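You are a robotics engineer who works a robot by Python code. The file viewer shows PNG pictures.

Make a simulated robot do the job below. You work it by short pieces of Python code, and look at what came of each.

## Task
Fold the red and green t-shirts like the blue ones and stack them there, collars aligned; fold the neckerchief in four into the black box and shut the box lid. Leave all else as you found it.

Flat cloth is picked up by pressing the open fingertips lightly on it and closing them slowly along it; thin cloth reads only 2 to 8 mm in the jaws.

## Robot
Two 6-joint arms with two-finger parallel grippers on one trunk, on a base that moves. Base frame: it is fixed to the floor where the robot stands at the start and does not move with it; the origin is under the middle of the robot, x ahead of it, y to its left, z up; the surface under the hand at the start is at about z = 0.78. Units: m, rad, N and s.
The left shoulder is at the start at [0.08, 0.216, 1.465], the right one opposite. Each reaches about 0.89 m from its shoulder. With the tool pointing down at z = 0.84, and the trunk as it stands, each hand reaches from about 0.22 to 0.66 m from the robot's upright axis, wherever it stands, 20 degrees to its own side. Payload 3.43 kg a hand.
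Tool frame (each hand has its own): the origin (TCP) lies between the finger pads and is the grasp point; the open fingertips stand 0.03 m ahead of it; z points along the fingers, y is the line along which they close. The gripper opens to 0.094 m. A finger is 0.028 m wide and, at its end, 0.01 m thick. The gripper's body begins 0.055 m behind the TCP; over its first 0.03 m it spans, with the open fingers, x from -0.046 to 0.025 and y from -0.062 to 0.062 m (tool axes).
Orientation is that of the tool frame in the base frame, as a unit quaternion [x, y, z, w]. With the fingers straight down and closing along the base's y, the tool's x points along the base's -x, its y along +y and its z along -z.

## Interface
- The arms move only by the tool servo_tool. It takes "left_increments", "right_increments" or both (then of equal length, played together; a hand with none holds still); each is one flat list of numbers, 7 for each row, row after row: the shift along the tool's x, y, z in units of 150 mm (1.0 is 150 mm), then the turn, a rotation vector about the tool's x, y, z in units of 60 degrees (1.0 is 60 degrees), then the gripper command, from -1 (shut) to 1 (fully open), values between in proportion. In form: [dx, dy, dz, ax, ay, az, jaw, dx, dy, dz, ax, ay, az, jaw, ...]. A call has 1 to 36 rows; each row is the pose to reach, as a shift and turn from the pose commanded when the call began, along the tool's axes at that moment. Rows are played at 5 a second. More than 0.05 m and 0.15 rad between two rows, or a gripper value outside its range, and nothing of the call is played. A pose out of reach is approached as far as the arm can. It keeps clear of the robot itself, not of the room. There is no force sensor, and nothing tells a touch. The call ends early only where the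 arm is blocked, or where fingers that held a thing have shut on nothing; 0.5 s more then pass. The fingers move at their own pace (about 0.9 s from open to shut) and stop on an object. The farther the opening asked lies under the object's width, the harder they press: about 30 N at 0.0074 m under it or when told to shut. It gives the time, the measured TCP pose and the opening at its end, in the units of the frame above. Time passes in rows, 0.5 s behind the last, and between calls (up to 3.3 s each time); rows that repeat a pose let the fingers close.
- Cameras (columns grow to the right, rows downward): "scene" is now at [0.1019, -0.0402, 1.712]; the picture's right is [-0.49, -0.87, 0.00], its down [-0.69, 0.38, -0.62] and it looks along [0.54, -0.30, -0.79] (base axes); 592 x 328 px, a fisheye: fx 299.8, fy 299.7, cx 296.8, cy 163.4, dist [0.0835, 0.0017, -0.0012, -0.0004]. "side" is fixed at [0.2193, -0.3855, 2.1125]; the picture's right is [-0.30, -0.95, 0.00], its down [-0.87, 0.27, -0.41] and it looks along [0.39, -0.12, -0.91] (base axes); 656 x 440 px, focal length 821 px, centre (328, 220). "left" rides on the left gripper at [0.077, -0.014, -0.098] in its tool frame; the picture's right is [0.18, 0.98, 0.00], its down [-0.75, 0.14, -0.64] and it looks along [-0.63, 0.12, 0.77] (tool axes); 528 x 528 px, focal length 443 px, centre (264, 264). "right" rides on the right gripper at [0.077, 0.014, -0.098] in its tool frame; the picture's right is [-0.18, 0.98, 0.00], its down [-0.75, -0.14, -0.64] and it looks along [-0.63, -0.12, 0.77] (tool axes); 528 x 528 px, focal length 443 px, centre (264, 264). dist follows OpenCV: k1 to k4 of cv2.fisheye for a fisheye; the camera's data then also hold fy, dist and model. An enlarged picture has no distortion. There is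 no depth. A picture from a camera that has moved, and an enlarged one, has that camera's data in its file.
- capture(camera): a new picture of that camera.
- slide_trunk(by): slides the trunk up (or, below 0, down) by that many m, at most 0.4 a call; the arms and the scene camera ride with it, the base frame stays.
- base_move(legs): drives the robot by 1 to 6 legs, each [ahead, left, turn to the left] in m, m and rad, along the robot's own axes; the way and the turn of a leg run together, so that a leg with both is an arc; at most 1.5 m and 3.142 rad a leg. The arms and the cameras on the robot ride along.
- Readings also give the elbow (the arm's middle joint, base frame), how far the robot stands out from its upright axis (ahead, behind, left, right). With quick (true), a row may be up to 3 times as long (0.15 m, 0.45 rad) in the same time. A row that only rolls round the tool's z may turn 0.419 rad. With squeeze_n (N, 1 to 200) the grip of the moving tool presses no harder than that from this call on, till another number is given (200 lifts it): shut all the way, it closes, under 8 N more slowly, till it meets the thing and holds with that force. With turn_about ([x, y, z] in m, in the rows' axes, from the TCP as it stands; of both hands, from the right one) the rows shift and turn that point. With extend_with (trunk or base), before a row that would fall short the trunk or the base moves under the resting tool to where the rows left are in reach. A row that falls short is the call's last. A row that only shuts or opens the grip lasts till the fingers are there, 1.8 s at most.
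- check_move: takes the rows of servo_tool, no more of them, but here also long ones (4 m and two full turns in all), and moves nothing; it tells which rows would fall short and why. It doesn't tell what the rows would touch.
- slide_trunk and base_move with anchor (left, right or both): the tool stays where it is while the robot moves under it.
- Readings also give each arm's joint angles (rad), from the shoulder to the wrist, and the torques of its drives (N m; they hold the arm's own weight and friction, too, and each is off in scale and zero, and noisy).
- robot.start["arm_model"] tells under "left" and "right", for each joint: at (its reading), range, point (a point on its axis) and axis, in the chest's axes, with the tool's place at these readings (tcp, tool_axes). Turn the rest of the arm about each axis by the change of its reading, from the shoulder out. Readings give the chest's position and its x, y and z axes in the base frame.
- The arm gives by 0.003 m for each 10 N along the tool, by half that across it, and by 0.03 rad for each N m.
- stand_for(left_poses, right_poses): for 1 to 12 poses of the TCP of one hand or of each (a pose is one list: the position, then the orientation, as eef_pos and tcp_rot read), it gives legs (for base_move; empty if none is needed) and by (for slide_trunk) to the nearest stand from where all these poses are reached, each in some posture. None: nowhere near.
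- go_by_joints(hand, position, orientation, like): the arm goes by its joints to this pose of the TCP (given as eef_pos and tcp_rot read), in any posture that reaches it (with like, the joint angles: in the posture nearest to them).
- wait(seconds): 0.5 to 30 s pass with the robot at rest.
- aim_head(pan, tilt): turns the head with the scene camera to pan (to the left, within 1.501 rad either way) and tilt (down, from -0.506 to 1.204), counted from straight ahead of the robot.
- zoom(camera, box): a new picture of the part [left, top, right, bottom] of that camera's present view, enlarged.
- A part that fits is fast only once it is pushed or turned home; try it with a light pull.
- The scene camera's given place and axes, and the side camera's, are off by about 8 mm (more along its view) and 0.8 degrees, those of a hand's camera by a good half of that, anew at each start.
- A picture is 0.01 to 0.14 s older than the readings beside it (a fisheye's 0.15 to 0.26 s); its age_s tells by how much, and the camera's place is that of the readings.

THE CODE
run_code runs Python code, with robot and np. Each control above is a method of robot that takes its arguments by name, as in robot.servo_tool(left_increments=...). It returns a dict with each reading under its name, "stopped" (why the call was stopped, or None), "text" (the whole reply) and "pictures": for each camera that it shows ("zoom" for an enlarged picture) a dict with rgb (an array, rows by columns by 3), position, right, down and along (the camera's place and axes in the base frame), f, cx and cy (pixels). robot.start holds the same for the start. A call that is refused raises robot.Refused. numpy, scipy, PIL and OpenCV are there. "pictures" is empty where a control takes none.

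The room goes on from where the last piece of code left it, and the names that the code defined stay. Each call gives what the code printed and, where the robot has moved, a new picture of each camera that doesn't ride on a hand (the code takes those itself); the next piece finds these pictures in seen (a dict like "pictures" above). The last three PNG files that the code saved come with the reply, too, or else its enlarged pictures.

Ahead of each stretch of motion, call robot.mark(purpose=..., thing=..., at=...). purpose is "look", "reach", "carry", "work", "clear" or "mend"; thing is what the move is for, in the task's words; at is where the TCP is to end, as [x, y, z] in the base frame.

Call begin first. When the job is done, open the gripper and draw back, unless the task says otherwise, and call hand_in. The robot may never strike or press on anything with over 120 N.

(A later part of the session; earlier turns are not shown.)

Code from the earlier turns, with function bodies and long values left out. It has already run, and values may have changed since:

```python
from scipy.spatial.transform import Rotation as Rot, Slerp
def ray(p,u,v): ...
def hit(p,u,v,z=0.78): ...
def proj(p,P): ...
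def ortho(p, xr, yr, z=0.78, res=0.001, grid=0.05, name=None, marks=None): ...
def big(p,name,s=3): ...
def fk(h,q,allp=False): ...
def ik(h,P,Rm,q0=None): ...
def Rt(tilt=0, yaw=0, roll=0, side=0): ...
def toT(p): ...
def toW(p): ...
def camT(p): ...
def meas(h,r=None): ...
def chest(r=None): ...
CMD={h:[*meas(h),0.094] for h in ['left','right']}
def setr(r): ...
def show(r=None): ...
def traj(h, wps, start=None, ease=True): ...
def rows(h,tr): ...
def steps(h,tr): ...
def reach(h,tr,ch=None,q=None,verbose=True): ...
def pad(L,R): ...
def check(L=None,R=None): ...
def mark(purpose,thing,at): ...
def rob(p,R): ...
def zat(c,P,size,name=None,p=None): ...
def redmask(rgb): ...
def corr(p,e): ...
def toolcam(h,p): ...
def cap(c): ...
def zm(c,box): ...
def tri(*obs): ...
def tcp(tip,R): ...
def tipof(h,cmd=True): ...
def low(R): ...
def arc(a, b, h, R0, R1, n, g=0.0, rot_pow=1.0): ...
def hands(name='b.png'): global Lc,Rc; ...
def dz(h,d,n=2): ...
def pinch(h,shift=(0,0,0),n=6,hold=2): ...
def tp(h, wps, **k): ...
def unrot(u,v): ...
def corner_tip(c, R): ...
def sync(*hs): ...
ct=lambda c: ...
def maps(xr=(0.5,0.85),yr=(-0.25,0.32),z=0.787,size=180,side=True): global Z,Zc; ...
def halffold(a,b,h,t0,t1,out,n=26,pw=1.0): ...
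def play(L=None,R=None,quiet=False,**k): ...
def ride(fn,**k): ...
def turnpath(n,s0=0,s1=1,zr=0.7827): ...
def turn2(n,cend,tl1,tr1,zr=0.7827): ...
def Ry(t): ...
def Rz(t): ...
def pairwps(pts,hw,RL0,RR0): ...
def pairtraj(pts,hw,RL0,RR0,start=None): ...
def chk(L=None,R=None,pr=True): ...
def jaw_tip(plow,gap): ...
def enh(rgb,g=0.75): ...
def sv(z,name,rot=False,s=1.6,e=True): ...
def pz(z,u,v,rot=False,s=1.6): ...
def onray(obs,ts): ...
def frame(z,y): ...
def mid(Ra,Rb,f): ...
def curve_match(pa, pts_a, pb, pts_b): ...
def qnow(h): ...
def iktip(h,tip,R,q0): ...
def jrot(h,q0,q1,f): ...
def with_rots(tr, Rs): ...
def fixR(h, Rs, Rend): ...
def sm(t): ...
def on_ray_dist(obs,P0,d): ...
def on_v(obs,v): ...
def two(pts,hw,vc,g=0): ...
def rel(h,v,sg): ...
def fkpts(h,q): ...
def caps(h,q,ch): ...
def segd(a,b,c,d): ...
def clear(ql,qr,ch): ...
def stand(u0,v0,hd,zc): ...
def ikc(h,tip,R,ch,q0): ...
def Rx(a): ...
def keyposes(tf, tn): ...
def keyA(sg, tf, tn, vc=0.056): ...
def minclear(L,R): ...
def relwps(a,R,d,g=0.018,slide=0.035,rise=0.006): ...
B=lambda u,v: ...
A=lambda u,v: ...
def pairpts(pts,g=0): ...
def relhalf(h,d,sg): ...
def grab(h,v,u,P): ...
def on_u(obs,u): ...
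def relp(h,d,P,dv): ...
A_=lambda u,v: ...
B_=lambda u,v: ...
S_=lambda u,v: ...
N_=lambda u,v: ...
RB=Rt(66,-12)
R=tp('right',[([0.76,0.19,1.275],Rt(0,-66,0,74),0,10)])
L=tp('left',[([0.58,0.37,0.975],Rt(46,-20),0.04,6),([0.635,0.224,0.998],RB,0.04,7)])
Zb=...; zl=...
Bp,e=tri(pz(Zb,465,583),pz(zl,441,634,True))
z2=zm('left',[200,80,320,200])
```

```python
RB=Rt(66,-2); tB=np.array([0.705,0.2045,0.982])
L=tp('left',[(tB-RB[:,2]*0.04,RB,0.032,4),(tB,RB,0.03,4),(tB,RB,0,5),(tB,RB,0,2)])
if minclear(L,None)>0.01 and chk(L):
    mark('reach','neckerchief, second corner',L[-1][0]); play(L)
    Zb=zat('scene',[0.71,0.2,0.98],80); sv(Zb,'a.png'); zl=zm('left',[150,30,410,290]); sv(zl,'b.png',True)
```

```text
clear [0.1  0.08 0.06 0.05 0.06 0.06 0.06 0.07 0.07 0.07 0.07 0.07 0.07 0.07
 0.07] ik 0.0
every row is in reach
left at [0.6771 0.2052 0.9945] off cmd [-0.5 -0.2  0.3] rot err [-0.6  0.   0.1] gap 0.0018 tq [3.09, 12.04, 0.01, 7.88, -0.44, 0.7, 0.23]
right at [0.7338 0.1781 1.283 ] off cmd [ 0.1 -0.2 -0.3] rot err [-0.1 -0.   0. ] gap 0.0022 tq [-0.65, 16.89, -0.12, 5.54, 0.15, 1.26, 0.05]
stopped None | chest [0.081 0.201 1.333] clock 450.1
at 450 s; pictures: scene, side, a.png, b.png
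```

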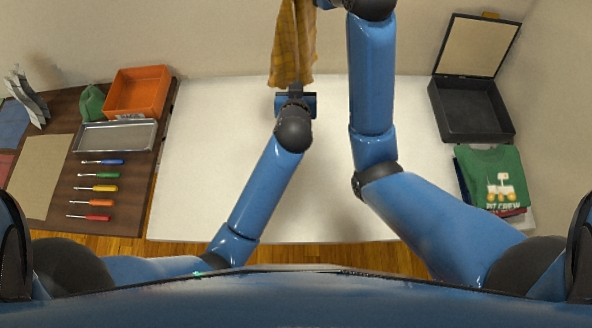

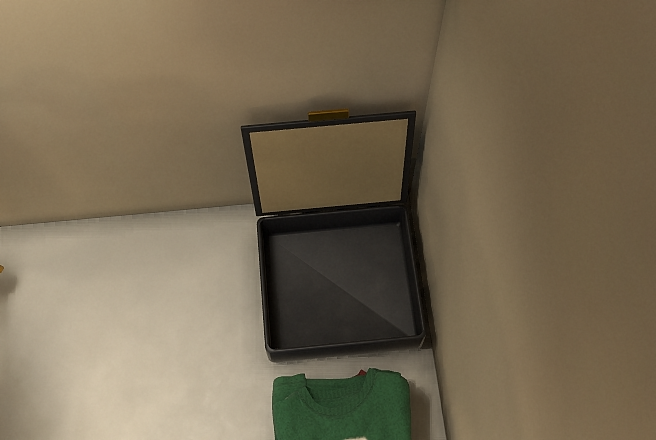

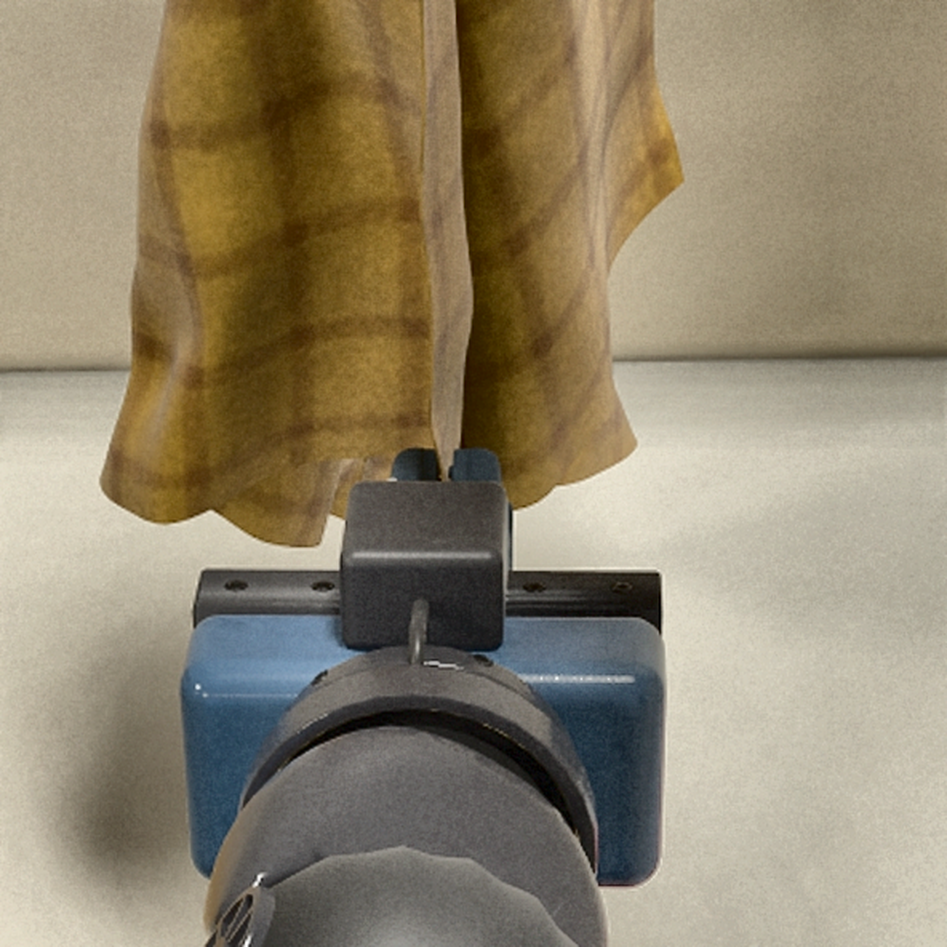

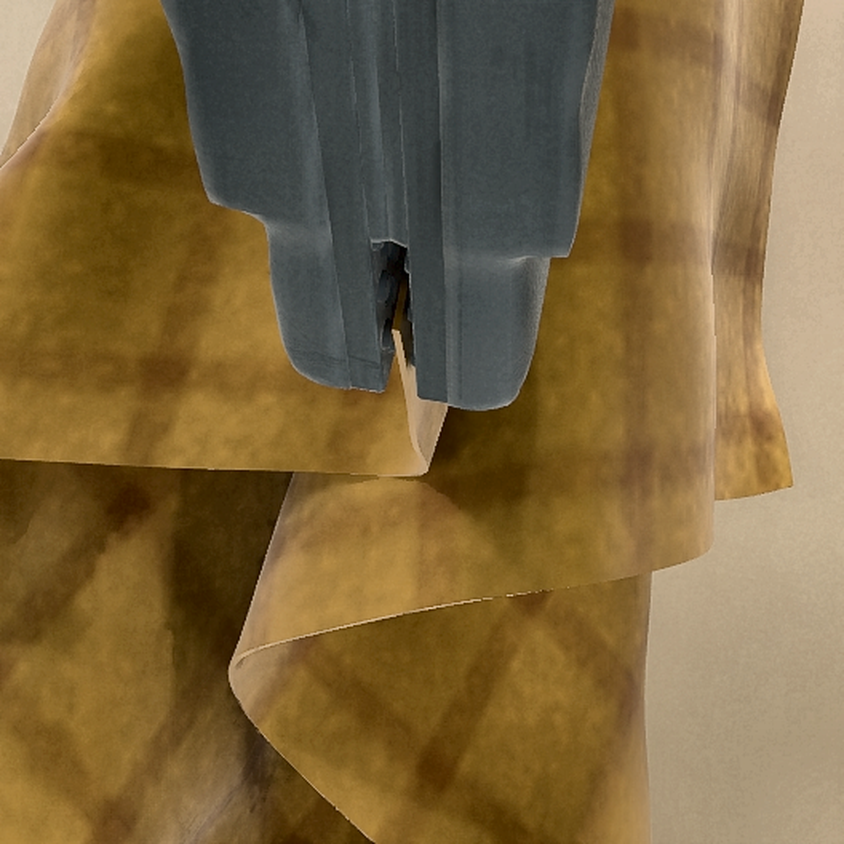

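```python
ch=chest()
for uf in (0.62,0.66):
  for ve in (0.34,0.38):
    for tf in (0,8,16):
      o=[]
      for tn,yn in ((20,0),(30,0),(25,-25)):
        ql,e1=ikc('left',np.array([uf-0.148,ve,0.786]),Rt(tn,yn),ch,[0,0,0,1.5,0,-1.3,0]); qr,e2=ikc('right',np.array([uf-0.015,ve,0.783]),Rt(-tf,180),ch,[0.7,0.8,0,0.8,0,-1.3,-2.4])
        o.append((round(float(max(e1,e2)),3),round(float(clear(ql,qr,ch)),3)))
      print(uf,ve,tf,o,qr.round(2))
print(qnow('left'),qnow('right'))
for u,z,s in [(0.41,0.88,25),(0.41,0.88,15),(0.43,0.90,25),(0.38,0.86,15),(0.38,0.83,20)]:
    print(u,z,s,[round(float(ikc(h,np.array([u,v,z]),Rt(0,-72,0,s),ch,[0,0,0,1.8,0,-1.5,1.3])[1]),3) for h,v in (('left',0.36),('right',0.06))])
```

```text
0.62 0.34 0 [(0.0, 0.037), (0.0, 0.066), (0.0, 0.074)] [-0.68  0.67  0.    0.84 -0.   -1.51 -2.47]
0.62 0.34 8 [(0.0, 0.018), (0.0, 0.046), (0.0, 0.053)] [-0.71  0.57  0.    1.02 -0.09 -1.48 -2.43]
0.62 0.34 16 [(0.0, -0.001), (0.0, 0.026), (0.0, 0.032)] [-0.75  0.48  0.    1.14 -0.19 -1.42 -2.38]
0.62 0.38 0 [(0.0, 0.051), (0.0, 0.084), (0.0, 0.077)] [-0.73  0.82  0.    0.57 -0.   -1.39 -2.42]
0.62 0.38 8 [(0.0, 0.028), (0.0, 0.058), (0.0, 0.06)] [-0.77  0.68  0.    0.82 -0.1  -1.4  -2.37]
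0.62 0.38 16 [(0.0, 0.006), (0.0, 0.035), (0.0, 0.037)] [-0.81  0.59  0.    0.96 -0.2  -1.36 -2.31]
0.66 0.34 0 [(0.0, 0.043), (0.0, 0.075), (0.0, 0.077)] [-0.64  0.87  0.    0.46 -0.   -1.33 -2.51]
0.66 0.34 8 [(0.0, 0.016), (0.0, 0.046), (0.0, 0.053)] [-0.67  0.7   0.    0.78 -0.09 -1.37 -2.46]
0.66 0.34 16 [(0.0, -0.004), (0.0, 0.024), (0.0, 0.03)] [-0.7   0.59  0.    0.95 -0.18 -1.33 -2.42]
0.66 0.38 0 [(0.012, 0.056), (0.012, 0.086), (0.012, 0.072)] [-0.69  1.    0.    0.22 -0.   -1.17 -2.46]
0.66 0.38 8 [(0.0, 0.03), (0.0, 0.063), (0.0, 0.06)] [-0.72  0.87  0.    0.45 -0.1  -1.22 -2.39]
0.66 0.38 16 [(0.0, 0.004), (0.0, 0.035), (0.0, 0.037)] [-0.76  0.72  0.    0.73 -0.2  -1.25 -2.34]
[-0.552  0.127  0.     1.876 -0.571 -0.991  0.578] [-0.284  0.641  0.     2.082  0.133 -1.433  1.511]
0.41 0.88 25 [0.0, 0.0]
0.41 0.88 15 [0.0, 0.0]
0.43 0.9 25 [0.0, 0.0]
0.38 0.86 15 [0.0, 0.0]
0.38 0.83 20 [0.0, 0.0]
at 450 s; pictures: none, as the robot has not moved
```

```python
tl,tr_=tipof('left'),tipof('right'); RL0,RR0=CMD['left'][1].copy(),CMD['right'][1].copy()
c0=(tl+tr_)/2; d0=(tl-tr_); s0=np.linalg.norm(d0); d0/=s0
c1=np.array([0.745,0.20,1.15]); d1=np.array([0,1.,0]); RL1=Rt(0,-72,0,58); RR1=Rt(0,-74,0,58)
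N=16; L=[];R=[]
for i in range(1,N+1):
    f=i/N; f=f*f*(3-2*f)
    rv=np.cross(d0,d1); ang=np.arccos(d0@d1); d=Rot.from_rotvec(rv/np.linalg.norm(rv)*ang*f).apply(d0)
    c=c0+(c1-c0)*f+np.array([0,0,0.035])*np.sin(np.pi*f); s=s0+(0.292-s0)*f-0.012*np.sin(np.pi*f)
    Rl=mid(RL0,RL1,f); Rr=mid(RR0,RR1,f)
    L.append((tcp(c+d*s/2,Rl),Rl,0)); R.append((tcp(c-d*s/2,Rr),Rr,0))
if minclear(L,R)>0.01 and chk(L,R):
    mark('carry','neckerchief',L[-1][0]); play(L,R)
    Za=zat('scene',[0.745,0.20,1.0],190); sv(Za,'a.png'); hands()
```

```text
clear [0.07 0.07 0.09 0.1  0.12 0.13 0.15 0.14 0.14 0.13 0.13 0.13 0.13 0.13
 0.13 0.13] ik 0.0
every row is in reach
left at [0.7217 0.3389 1.166 ] off cmd [0.9 0.8 0.1] rot err [-0.3  0.1 -0.2] gap 0.0018 tq [3.13, 16.28, -0.07, 5.96, -0.34, 0.81, 0.23]
right at [0.7208 0.0467 1.1657] off cmd [ 0.2 -0.3 -0.2] rot err [-0.  0. -0.] gap 0.0022 tq [-0.12, 14.73, 0.01, 6.33, 0.26, 1.11, 0.01]
stopped None | chest [0.081 0.201 1.333] clock 453.7
at 455 s; pictures: scene, side, a.png, b.png
```

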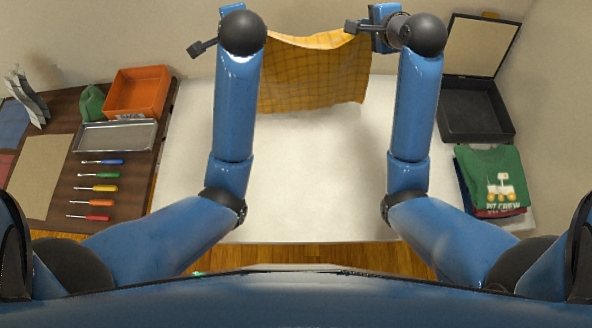

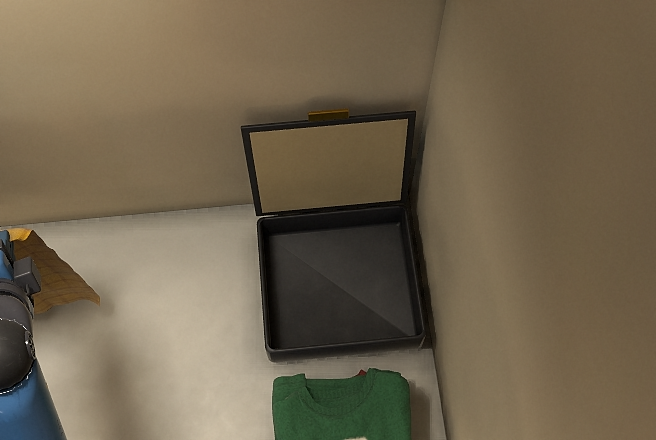

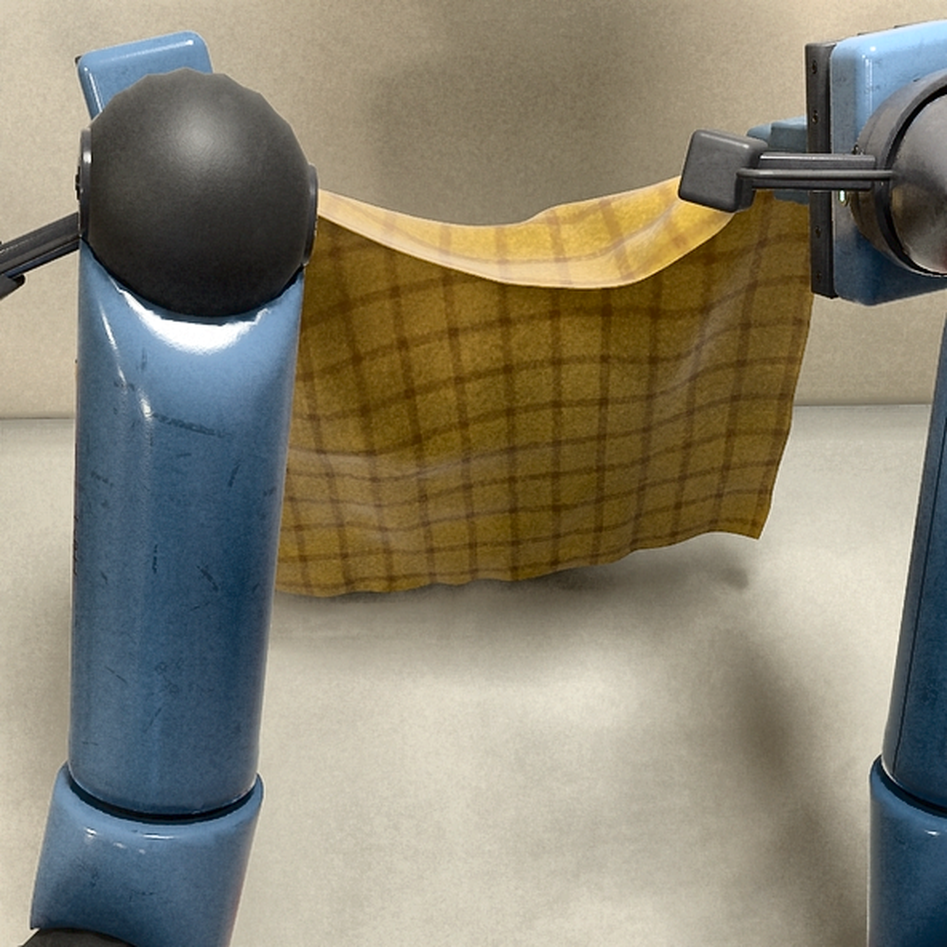

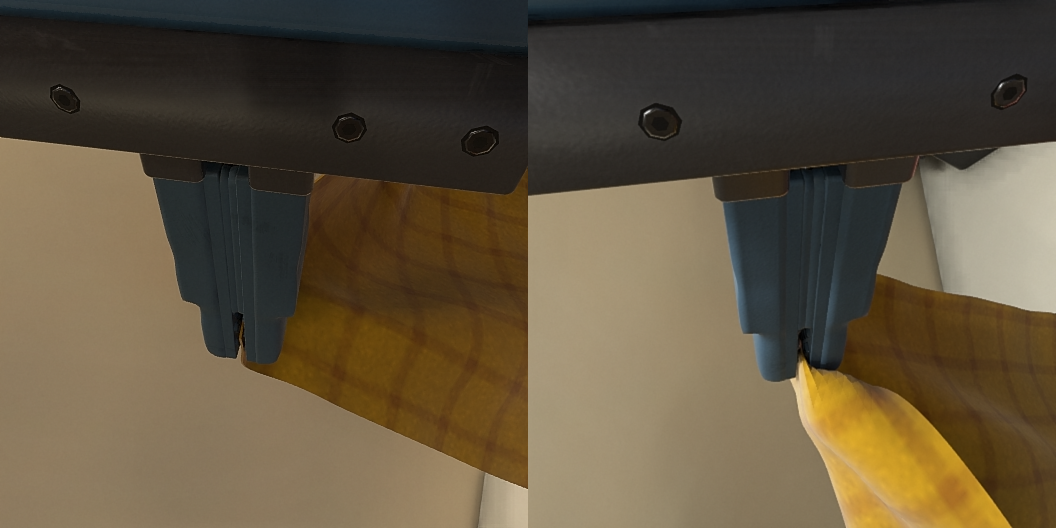

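```python
Zs=zm('side',[0,200,160,360]); sv(Zs,'a.png')
sd=cap('side'); print(tri(pz(Za,759,540),(sd,100.5,305)))
print([on_u(pz(Za,a,b),0.735).tolist() for a,b in [(320,218),(420,262),(520,287),(620,287),(680,262),(730,220)]])
print([on_u(pz(Za,a,b),0.76).tolist() for a,b in [(282,595),(400,590),(520,580),(640,550),(700,535)]])
```

```text
(array([0.7549, 0.0053, 0.8487]), [3.6, 3.6])
[[0.735, 0.2744, 1.1244], [0.735, 0.2267, 1.0981], [0.735, 0.1759, 1.082], [0.735, 0.1245, 1.0814], [0.735, 0.0959, 1.0967], [0.735, 0.0749, 1.1212]]
[[0.76, 0.3368, 0.7889], [0.76, 0.2519, 0.794], [0.76, 0.1667, 0.8047], [0.76, 0.0857, 0.8371], [0.76, 0.0472, 0.8526]]
at 455 s; pictures: a.png
```

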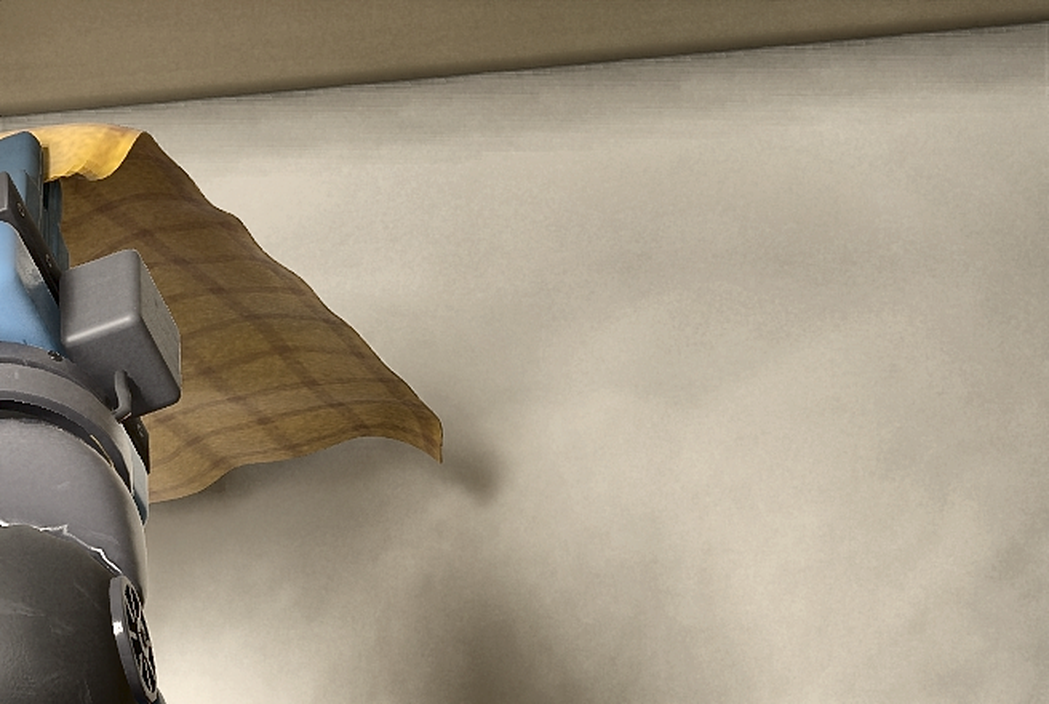

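```python
def kp(pts,vc=0.20):
    WL=[];WR=[]
    for (u,z,s,hw,yl,yr,n) in pts:
        WL.append(([u,vc+hw,z],Rt(0,yl,0,s),0,n)); WR.append(([u,vc-hw,z],Rt(0,yr,0,s),0,n))
    return tp('left',WL),tp('right',WR)
L,R=kp([(0.76,1.15,56,0.156,-72,-62,3),(0.735,1.09,52,0.157,-72,-62,3),(0.64,0.99,44,0.157,-72,-62,6),(0.51,0.91,34,0.157,-72,-62,6),(0.39,0.868,24,0.157,-72,-62,7)])
if minclear(L,R)>0.01 and chk(L,R):
    mark('carry','neckerchief',L[-1][0]); play(L,R)
    maps((0.33,0.80),(-0.05,0.45),0.783,200,False); hands()
```

```text
clear [0.14 0.16 0.17 0.17 0.17 0.17 0.17 0.17 0.17 0.17 0.17 0.17 0.17 0.17
 0.17 0.17 0.17 0.18 0.18 0.18 0.18 0.18 0.18 0.18 0.18] ik 0.0
every row is in reach
left at [0.3771 0.3527 0.8966] off cmd [-1.3 -0.5  1.2] rot err [-0.1  0.2 -0.1] gap 0.0018 tq [2.92, -0.93, 0.04, 7.53, -0.28, 0.05, 0.21]
right at [0.3796 0.0366 0.8956] off cmd [ 0.4 -0.6  0.2] rot err [-0.1 -0.   0.2] gap 0.0022 tq [-0.23, -0.34, -0.01, 7.82, 0.29, 0.34, -0.01]
stopped None | chest [0.081 0.201 1.333] clock 460.6
at 461 s; pictures: scene, side, a.png, b.png
```

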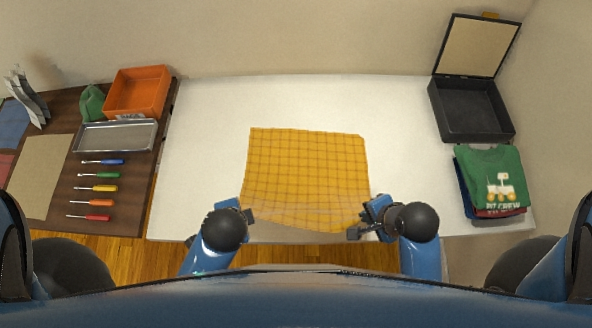

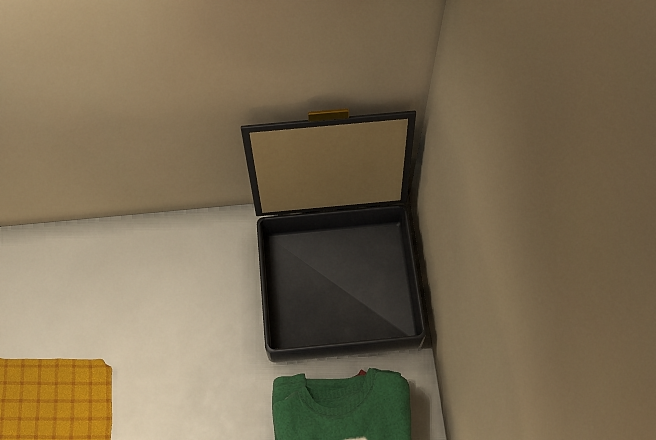

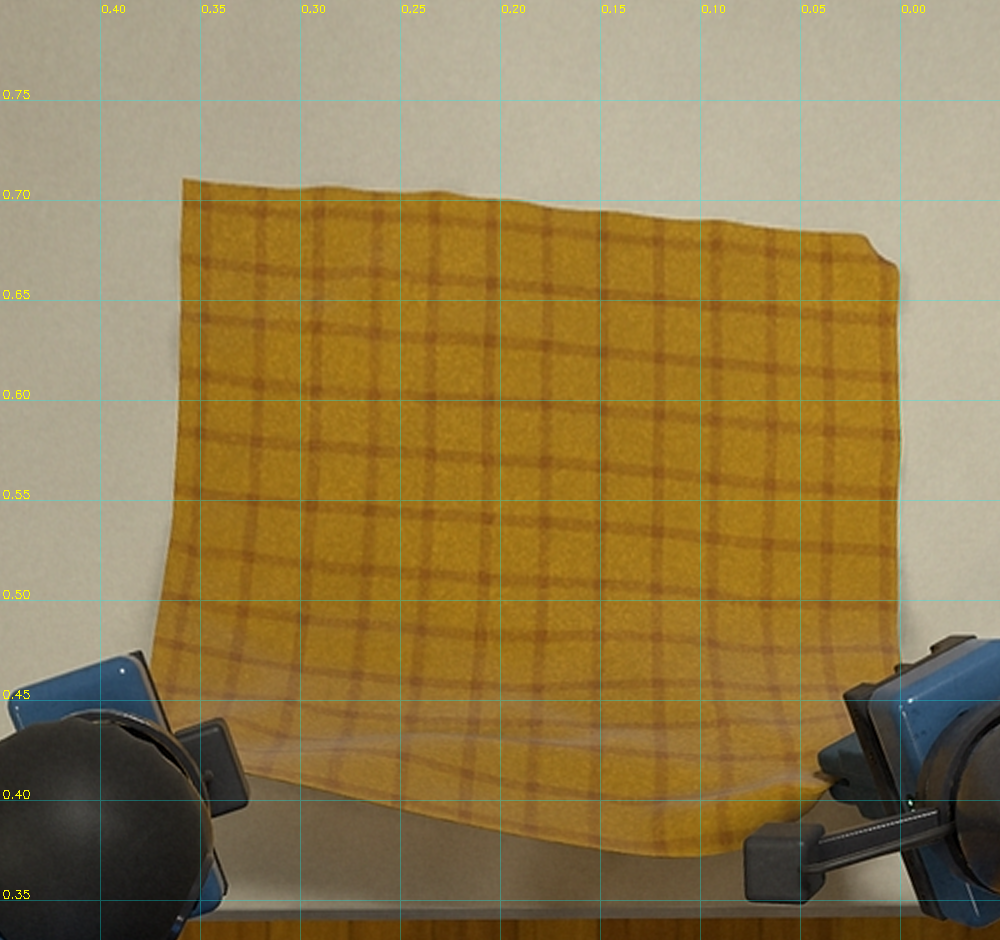

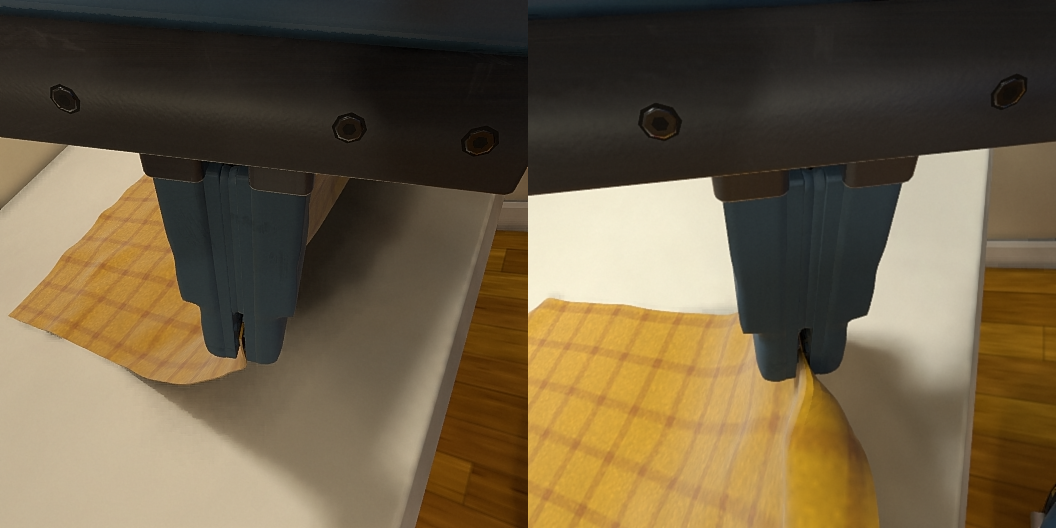

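```python
def arc1(u0,v0,u1,v1,y0,y1):
    uc=u1-0.163; W=[]
    for f,du,z,s,n in [(0.2,-0.085,0.912,26,4),(0.45,-0.01,0.932,24,4),(0.7,0.07,0.912,14,4),(0.88,0.132,0.862,2,4),(1,0.163,0.80,-10,5)]:
        W.append(([uc+du,v0+(v1-v0)*f,z],Rt(0,y0+(y1-y0)*f,0,s),0,n))
    return W
L=tp('left',arc1(0.39,0.357,0.694,0.346,-72,-102)); R=tp('right',arc1(0.39,0.043,0.658,0.028,-70,-90))
if minclear(L,R)>0.01 and chk(L,R):
    mark('work','neckerchief, first fold',L[-1][0]); play(L,R)
    maps((0.42,0.80),(-0.05,0.45),0.785,200,False); hands()
```

```text
clear [0.17 0.17 0.17 0.17 0.17 0.17 0.17 0.17 0.17 0.17 0.17 0.17 0.17 0.17
 0.17 0.17 0.17 0.16 0.16 0.16 0.16] ik 0.013
right hand would fall short: row 3, 4, 5 (row 3: joint 3 at its end (1 is at the shoulder); short by 0.005 m and 0.017 rad; another posture of the arm reaches the last pose; with extend_with the robot looks for a place from which the rows are in reach)
at 461 s; pictures: scene, side
```

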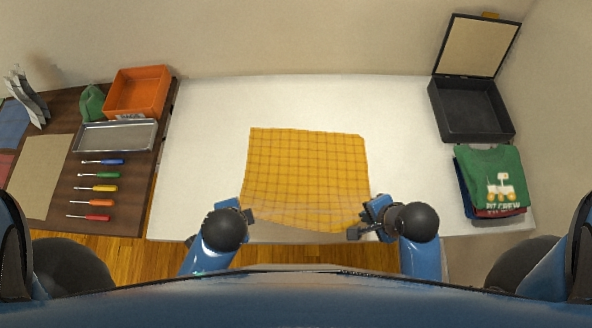

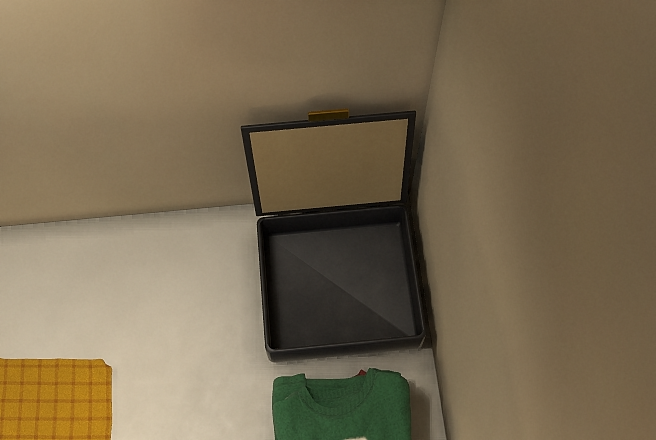

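```python
def arc1(u0,v0,u1,v1,y0,y1,rad):
    uc=u1-rad; W=[]
    for f,du,z,s,n in [(0.2,-0.42,0.90,20,4),(0.45,0.0,0.92,21,4),(0.7,0.45,0.905,13,4),(0.88,0.81,0.86,2,4),(1,1.0,0.80,-10,5)]:
        W.append(([uc+du*rad,v0+(v1-v0)*f,z],Rt(0,y0+(y1-y0)*f,0,s),0,n))
    return W
L=tp('left',arc1(0.39,0.357,0.694,0.346,-72,-102,0.163)); R=tp('right',arc1(0.39,0.043,0.658,0.028,-70,-90,0.152))
if minclear(L,R)>0.01 and chk(L,R):
    mark('work','neckerchief, first fold',L[-1][0]); play(L,R)
    maps((0.42,0.80),(-0.05,0.45),0.785,200,False); hands()
```

```text
clear [0.17 0.17 0.17 0.17 0.17 0.17 0.17 0.17 0.17 0.17 0.17 0.17 0.17 0.17
 0.17 0.17 0.17 0.16 0.16 0.16 0.16] ik 0.0
every row is in reach
left at [0.6985 0.3436 0.8294] off cmd [-0.6 -1.3 -0.1] rot err [-0.3  0.3 -0. ] gap 0.0018 tq [3.0, 19.38, -0.45, 6.36, 0.16, -0.41, 0.17]
right at [0.6637 0.0284 0.8298] off cmd [0.5 0.4 0.3] rot err [ 0.  -0.1  0.1] gap 0.0022 tq [-0.5, 16.7, -0.15, 7.43, 0.07, -0.2, 0.04]
stopped None | chest [0.081 0.201 1.333] clock 465.3
at 466 s; pictures: scene, side, a.png, b.png
```

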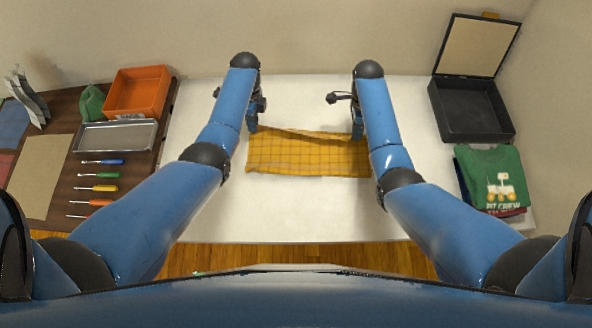

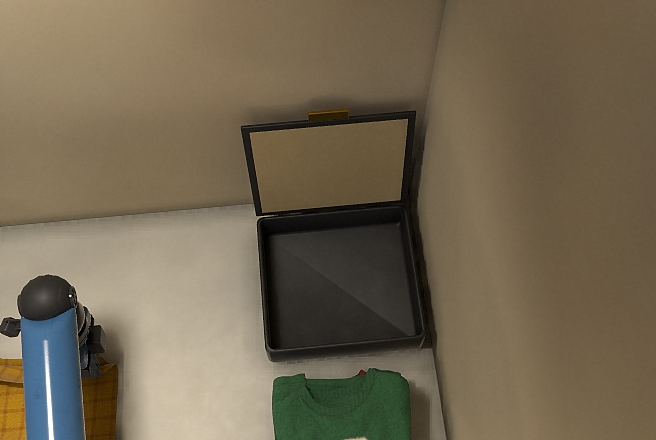

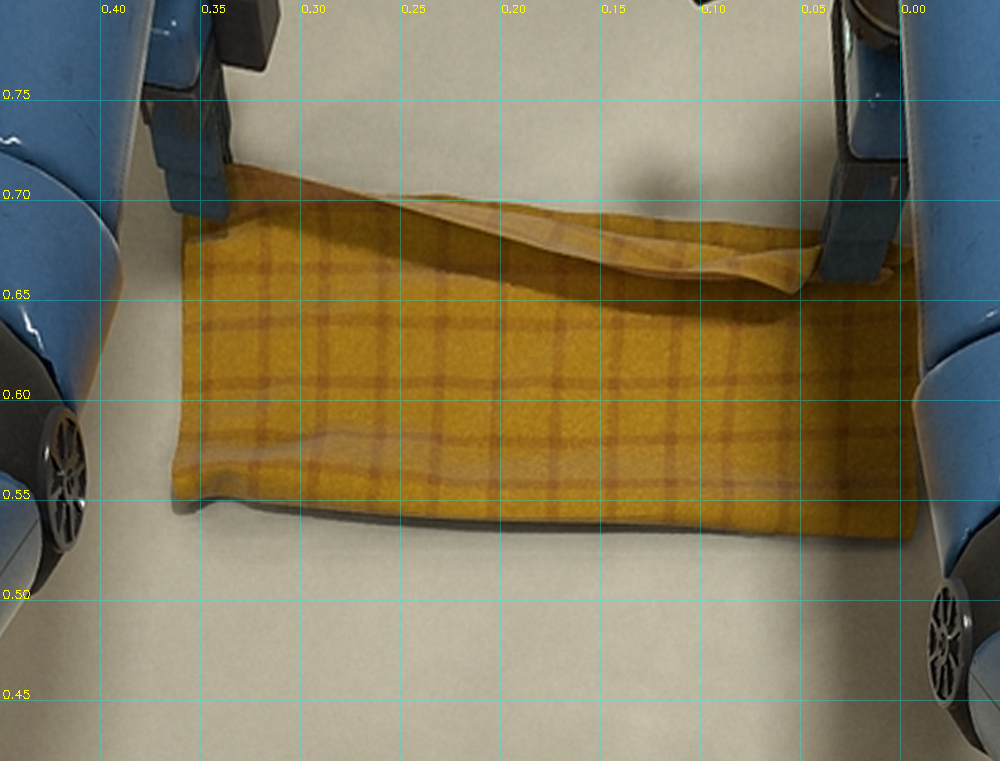

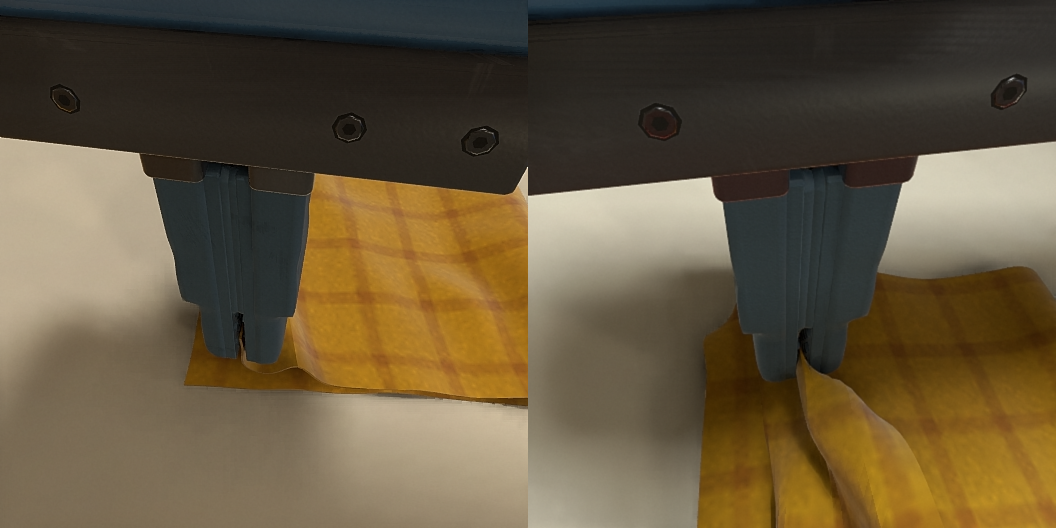

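```python
mark('mend','neckerchief, first fold',tcp(np.array([0.68,0.346,0.795]),Rt(0,-102,0,-25)))
r=ride(robot.base_move,legs=[[0.05,0,0.004]],anchor='both'); print(chest()[0],r['robot x, y, heading'])
def arc2(u1,v,y,rad):
    uc=u1-rad
    return [([uc+0.62*rad,v,0.885],Rt(0,y+6,0,6),0,4),([uc+0.02*rad,v,0.782+rad*0.93],Rt(0,y+12,0,19),0,5),([uc+0.5*rad,v,0.782+rad*0.78],Rt(0,y+8,0,8),0,5),([uc+0.86*rad,v,0.782+rad*0.42],Rt(0,y+3,0,-10),0,4),([u1,v,0.796],Rt(0,y,0,-25),0,5)]
L=tp('left',arc2(0.680,0.347,-102,0.152)); R=tp('right',arc2(0.632,0.027,-90,0.135))
if minclear(L,R)>0.01 and chk(L,R):
    play(L,R)
    maps((0.42,0.80),(-0.05,0.45),0.785,200,False); hands()
```

```text
[0.13167813 0.20047286 1.3334    ] [0.169, 0.1709, -0.201]
clear [0.16 0.17 0.17 0.18 0.18 0.18 0.18 0.18 0.18 0.18 0.18 0.18 0.18 0.18
 0.18 0.17 0.17 0.17 0.17 0.16 0.16 0.16 0.16] ik 0.0249
left hand would fall short: row 13, 14, 15, 16, 17, 18, 19, 20, 21, 22, 23 (row 13: joint 5 at its end (1 is at the shoulder); short by 0.01 m and 0.035 rad; another posture of the arm reaches the last pose; with extend_with the robot looks for a place from which the rows are in reach)
right hand would fall short: row 3, 4, 14, 15, 16, 17, 18, 19, 20, 21, 22, 23 (row 3: joint 5 at its end (1 is at the shoulder); short by 0.032 m and 0.07 rad; the last pose is in reach with the trunk moved by 0.05 m; with extend_with the robot looks for a place from which the rows are in reach)
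at 468 s; pictures: scene, side
```

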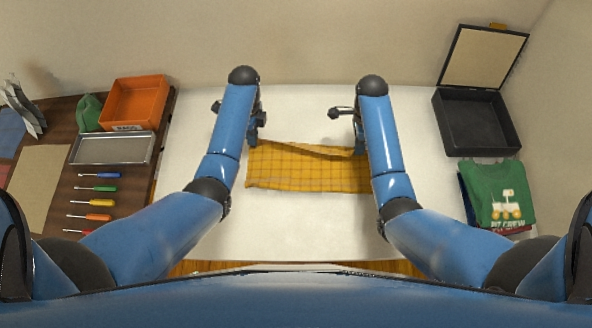

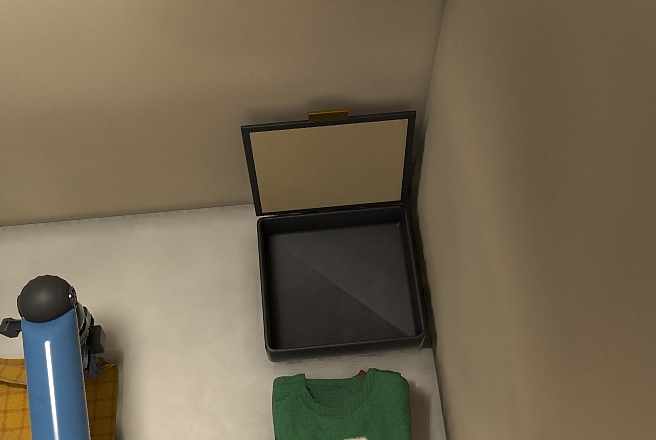

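```python
def minside(h,p,y,ch,rng=range(-30,40,2)):
    ok=[s for s in rng if ikc(h,np.array(p),Rt(0,y,0,s),ch,qnow(h))[1]<5e-4]
    return (min(ok),max(ok)) if ok else None
for zc in (1.333,1.39):
  ch=(chest()[0]*[1,1,0]+[0,0,zc],chest()[1]); print(zc)
  for h,W in (('left',arc2(0.680,0.347,-102,0.152)),('right',arc2(0.632,0.027,-90,0.135))):
    print(h,[(np.round(w[0],3).tolist(),minside(h,w[0],-95,ch)) for w in W])
```

```text
1.333
left [([0.622, 0.347, 0.885], (8, 38)), ([0.531, 0.347, 0.923], (18, 38)), ([0.604, 0.347, 0.901], (12, 38)), ([0.659, 0.347, 0.846], (-2, 38)), ([0.68, 0.347, 0.796], (-30, 38))]
right [([0.581, 0.027, 0.885], (10, 38)), ([0.5, 0.027, 0.908], (16, 38)), ([0.564, 0.027, 0.887], (12, 38)), ([0.613, 0.027, 0.839], (0, 38)), ([0.632, 0.027, 0.796], (-14, 38))]
1.39
left [([0.622, 0.347, 0.885], (-4, 38)), ([0.531, 0.347, 0.923], (8, 38)), ([0.604, 0.347, 0.901], (2, 38)), ([0.659, 0.347, 0.846], (-30, 38)), ([0.68, 0.347, 0.796], (-24, 38))]
right [([0.581, 0.027, 0.885], (0, 38)), ([0.5, 0.027, 0.908], (4, 38)), ([0.564, 0.027, 0.887], (0, 38)), ([0.613, 0.027, 0.839], (-16, 38)), ([0.632, 0.027, 0.796], (-30, 38))]
at 468 s; pictures: none, as the robot has not moved
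```

```python
def arc2(u1,v,y,rad,ss):
    uc=u1-rad
    return [([uc+0.62*rad,v,0.782+rad*0.66],Rt(0,y+6,0,ss[0]),0,5),([uc+0.02*rad,v,0.782+rad*0.93],Rt(0,y+12,0,ss[1]),0,5),([uc+0.5*rad,v,0.782+rad*0.78],Rt(0,y+8,0,ss[2]),0,5),([uc+0.86*rad,v,0.782+rad*0.42],Rt(0,y+3,0,ss[3]),0,4),([u1,v,0.795],Rt(0,y,0,ss[4]),0,5)]
L=tp('left',arc2(0.680,0.347,-102,0.152,(13,23,16,3,-18))); R=tp('right',arc2(0.632,0.027,-90,0.135,(13,21,16,5,-11)))
if minclear(L,R)>0.01 and chk(L,R):
    play(L,R)
    maps((0.42,0.80),(-0.05,0.45),0.785,200,False); hands()
```

```text
clear [0.16 0.17 0.17 0.18 0.18 0.18 0.18 0.18 0.18 0.18 0.18 0.18 0.18 0.18
 0.18 0.18 0.18 0.18 0.17 0.17 0.17 0.17 0.17 0.17] ik 0.0
every row is in reach
left at [0.6885 0.3451 0.8236] off cmd [-0.6  0.   0.1] rot err [-0.3  0.1 -0.1] gap 0.0018 tq [2.89, 18.27, -0.04, 6.74, -0.13, -0.65, 0.24]
right at [0.6377 0.0267 0.8249] off cmd [-0.  -0.3  0.4] rot err [ 0.2 -0.1  0.4] gap 0.0022 tq [-0.39, 13.1, -0.05, 7.44, 0.08, -0.18, 0.05]
stopped None | chest [0.131 0.2   1.333] clock 472.7
at 473 s; pictures: scene, side, a.png, b.png
```

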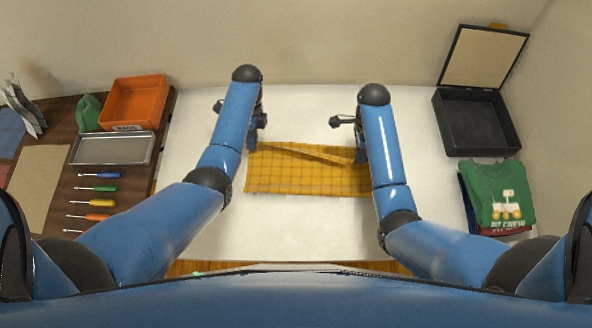

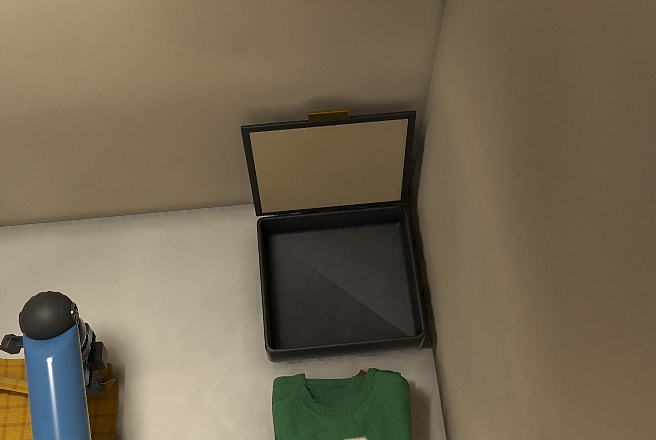

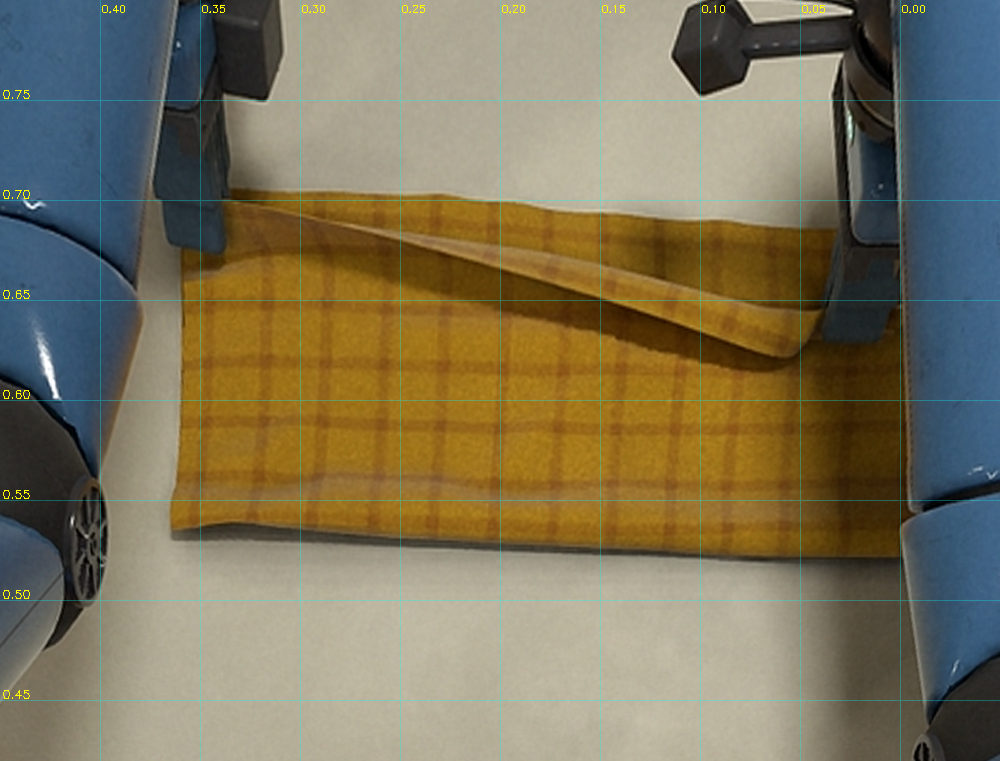

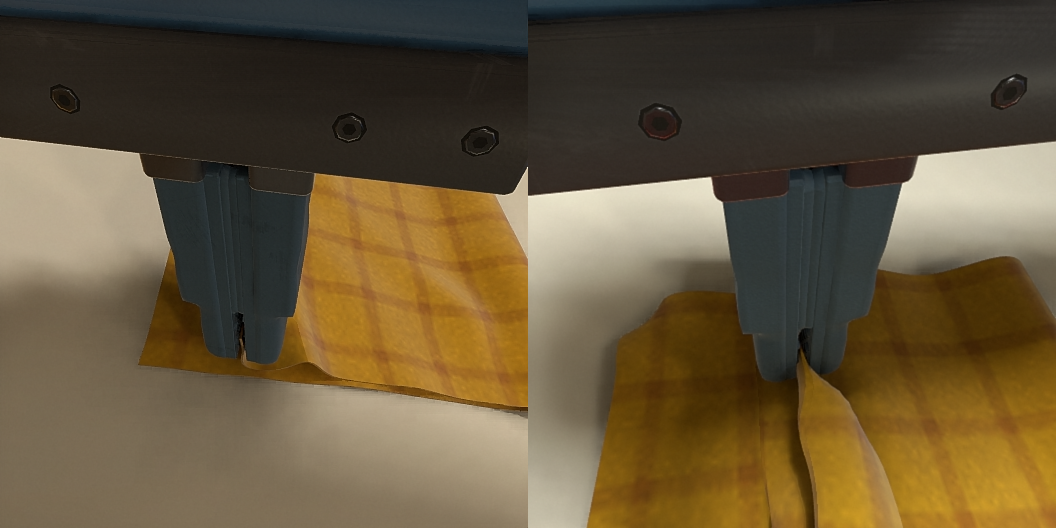

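```python
tl,tr_=tipof('left'),tipof('right'); Rl=Rt(0,-102,0,-18); Rr=Rt(0,-84,0,-12)
L=tp('left',[(tl+[0.002,0,0],Rl,0,4),(tl+[0.008,0,-0.002],Rl,0.016,2),(tl+[0.014,0,-0.003],Rl,0.016,1),(tl+[0.04,0.002,-0.003],Rt(0,-102,0,-10),0.016,4),(tl+[0.035,0.02,0.045],Rt(0,-90,0,6),0.025,4),([0.62,0.42,0.86],Rt(18,-45,0,4),0.03,6)])
R=tp('right',[(tr_+[0.03,0,0.0],Rr,0,4),(tr_+[0.036,0,-0.002],Rr,0.016,2),(tr_+[0.042,0,-0.003],Rr,0.016,1),(tr_+[0.075,0,-0.003],Rt(0,-84,0,-8),0.016,4),(tr_+[0.078,0.0,0.045],Rt(0,-75,0,6),0.025,4),([0.73,0.07,0.86],Rt(6,-10,0,4),0.03,6)])
if minclear(L,R)>0.01 and chk(L,R):
    mark('work','neckerchief, first fold',R[3][0]); play(L[:4],R[:4],quiet=True)
    mark('clear','neckerchief, first fold',L[-1][0]); play(L[4:],R[4:])
    maps((0.42,0.80),(-0.05,0.45),0.785,200,False); hands()
```

```text
clear [0.16 0.16 0.16 0.16 0.16 0.16 0.16 0.16 0.16 0.16 0.16 0.17 0.17 0.18
 0.19 0.2  0.22 0.24 0.26 0.27 0.27] ik 0.0
every row is in reach
left at [0.6123 0.4253 0.8888] off cmd [0.3 0.2 0.3] rot err [-0.3  0.4 -0.3] gap 0.0307 tq [3.36, 10.08, 0.37, 6.41, 0.32, 0.11, 0.2]
right at [0.7259 0.0685 0.89  ] off cmd [-0.6  0.   0.2] rot err [ 0.3 -0.2  0.3] gap 0.029 tq [-0.43, 15.39, -0.12, 7.61, 0.12, 0.12, 0.05]
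stopped None | chest [0.131 0.2   1.333] clock 479.0
at 479 s; pictures: scene, side, a.png, b.png
```

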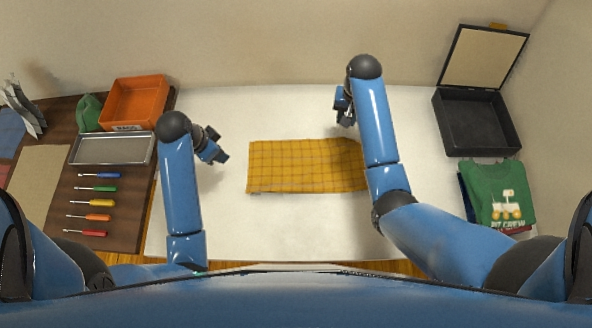

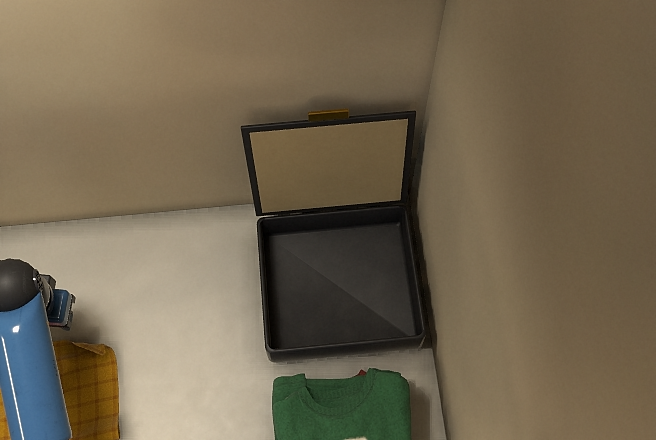

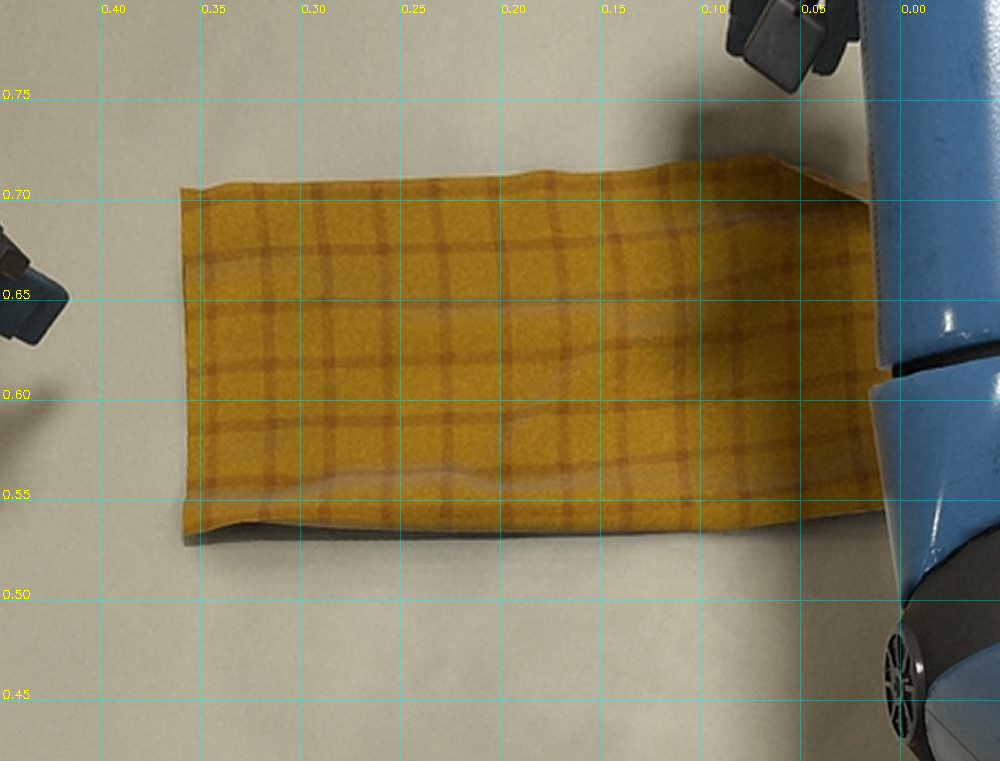

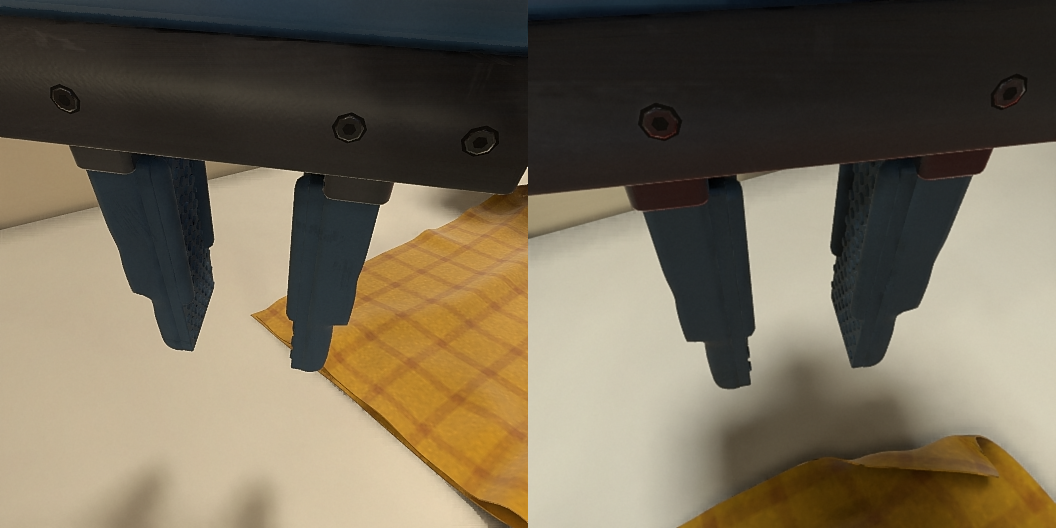

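```python
RLg=Rt(26,-8); RRg=Rt(-7,180)
tL=corner_tip([0.544,0.350,0.7803],RLg); tR=corner_tip([0.679,0.3495,0.7803],RRg); print(tL,tR)
L=tp('left',[([0.555,0.39,0.85],Rt(24,-18),0.034,7),(tL+[0,0.004,0.03],RLg,0.034,8),(None,None,None,5)])
R=tp('right',[([0.72,0.15,0.865],Rt(0,60),0.034,7),([0.705,0.27,0.85],Rt(-4,140),0.034,7),(tR+[0,0,0.028],RRg,0.034,6)])
if minclear(L,R)>0.01 and chk(L[:10],R[:10]):
    mark('reach','neckerchief, left end',tcp(tL,RLg)); play(L[:10],R[:10],quiet=True)
    if chk(L[10:],R[10:]): play(L[10:],R[10:]); hands()
```

```text
[0.55557061 0.34837386 0.78599882] [0.6919031 0.3495    0.7818843]
clear [0.27 0.26 0.25 0.24 0.22 0.21 0.2  0.18 0.17 0.15 0.14 0.13 0.12 0.1
 0.09 0.08 0.04 0.06 0.08 0.12] ik 0.1255
every row is in reach
right hand would fall short: row 8, 9 (row 8: joint 6 at its end (1 is at the shoulder); short by 0.002 m and 0.925 rad; another posture of the arm reaches the last pose; with extend_with the robot looks for a place from which the rows are in reach)
at 483 s; pictures: scene, side
```

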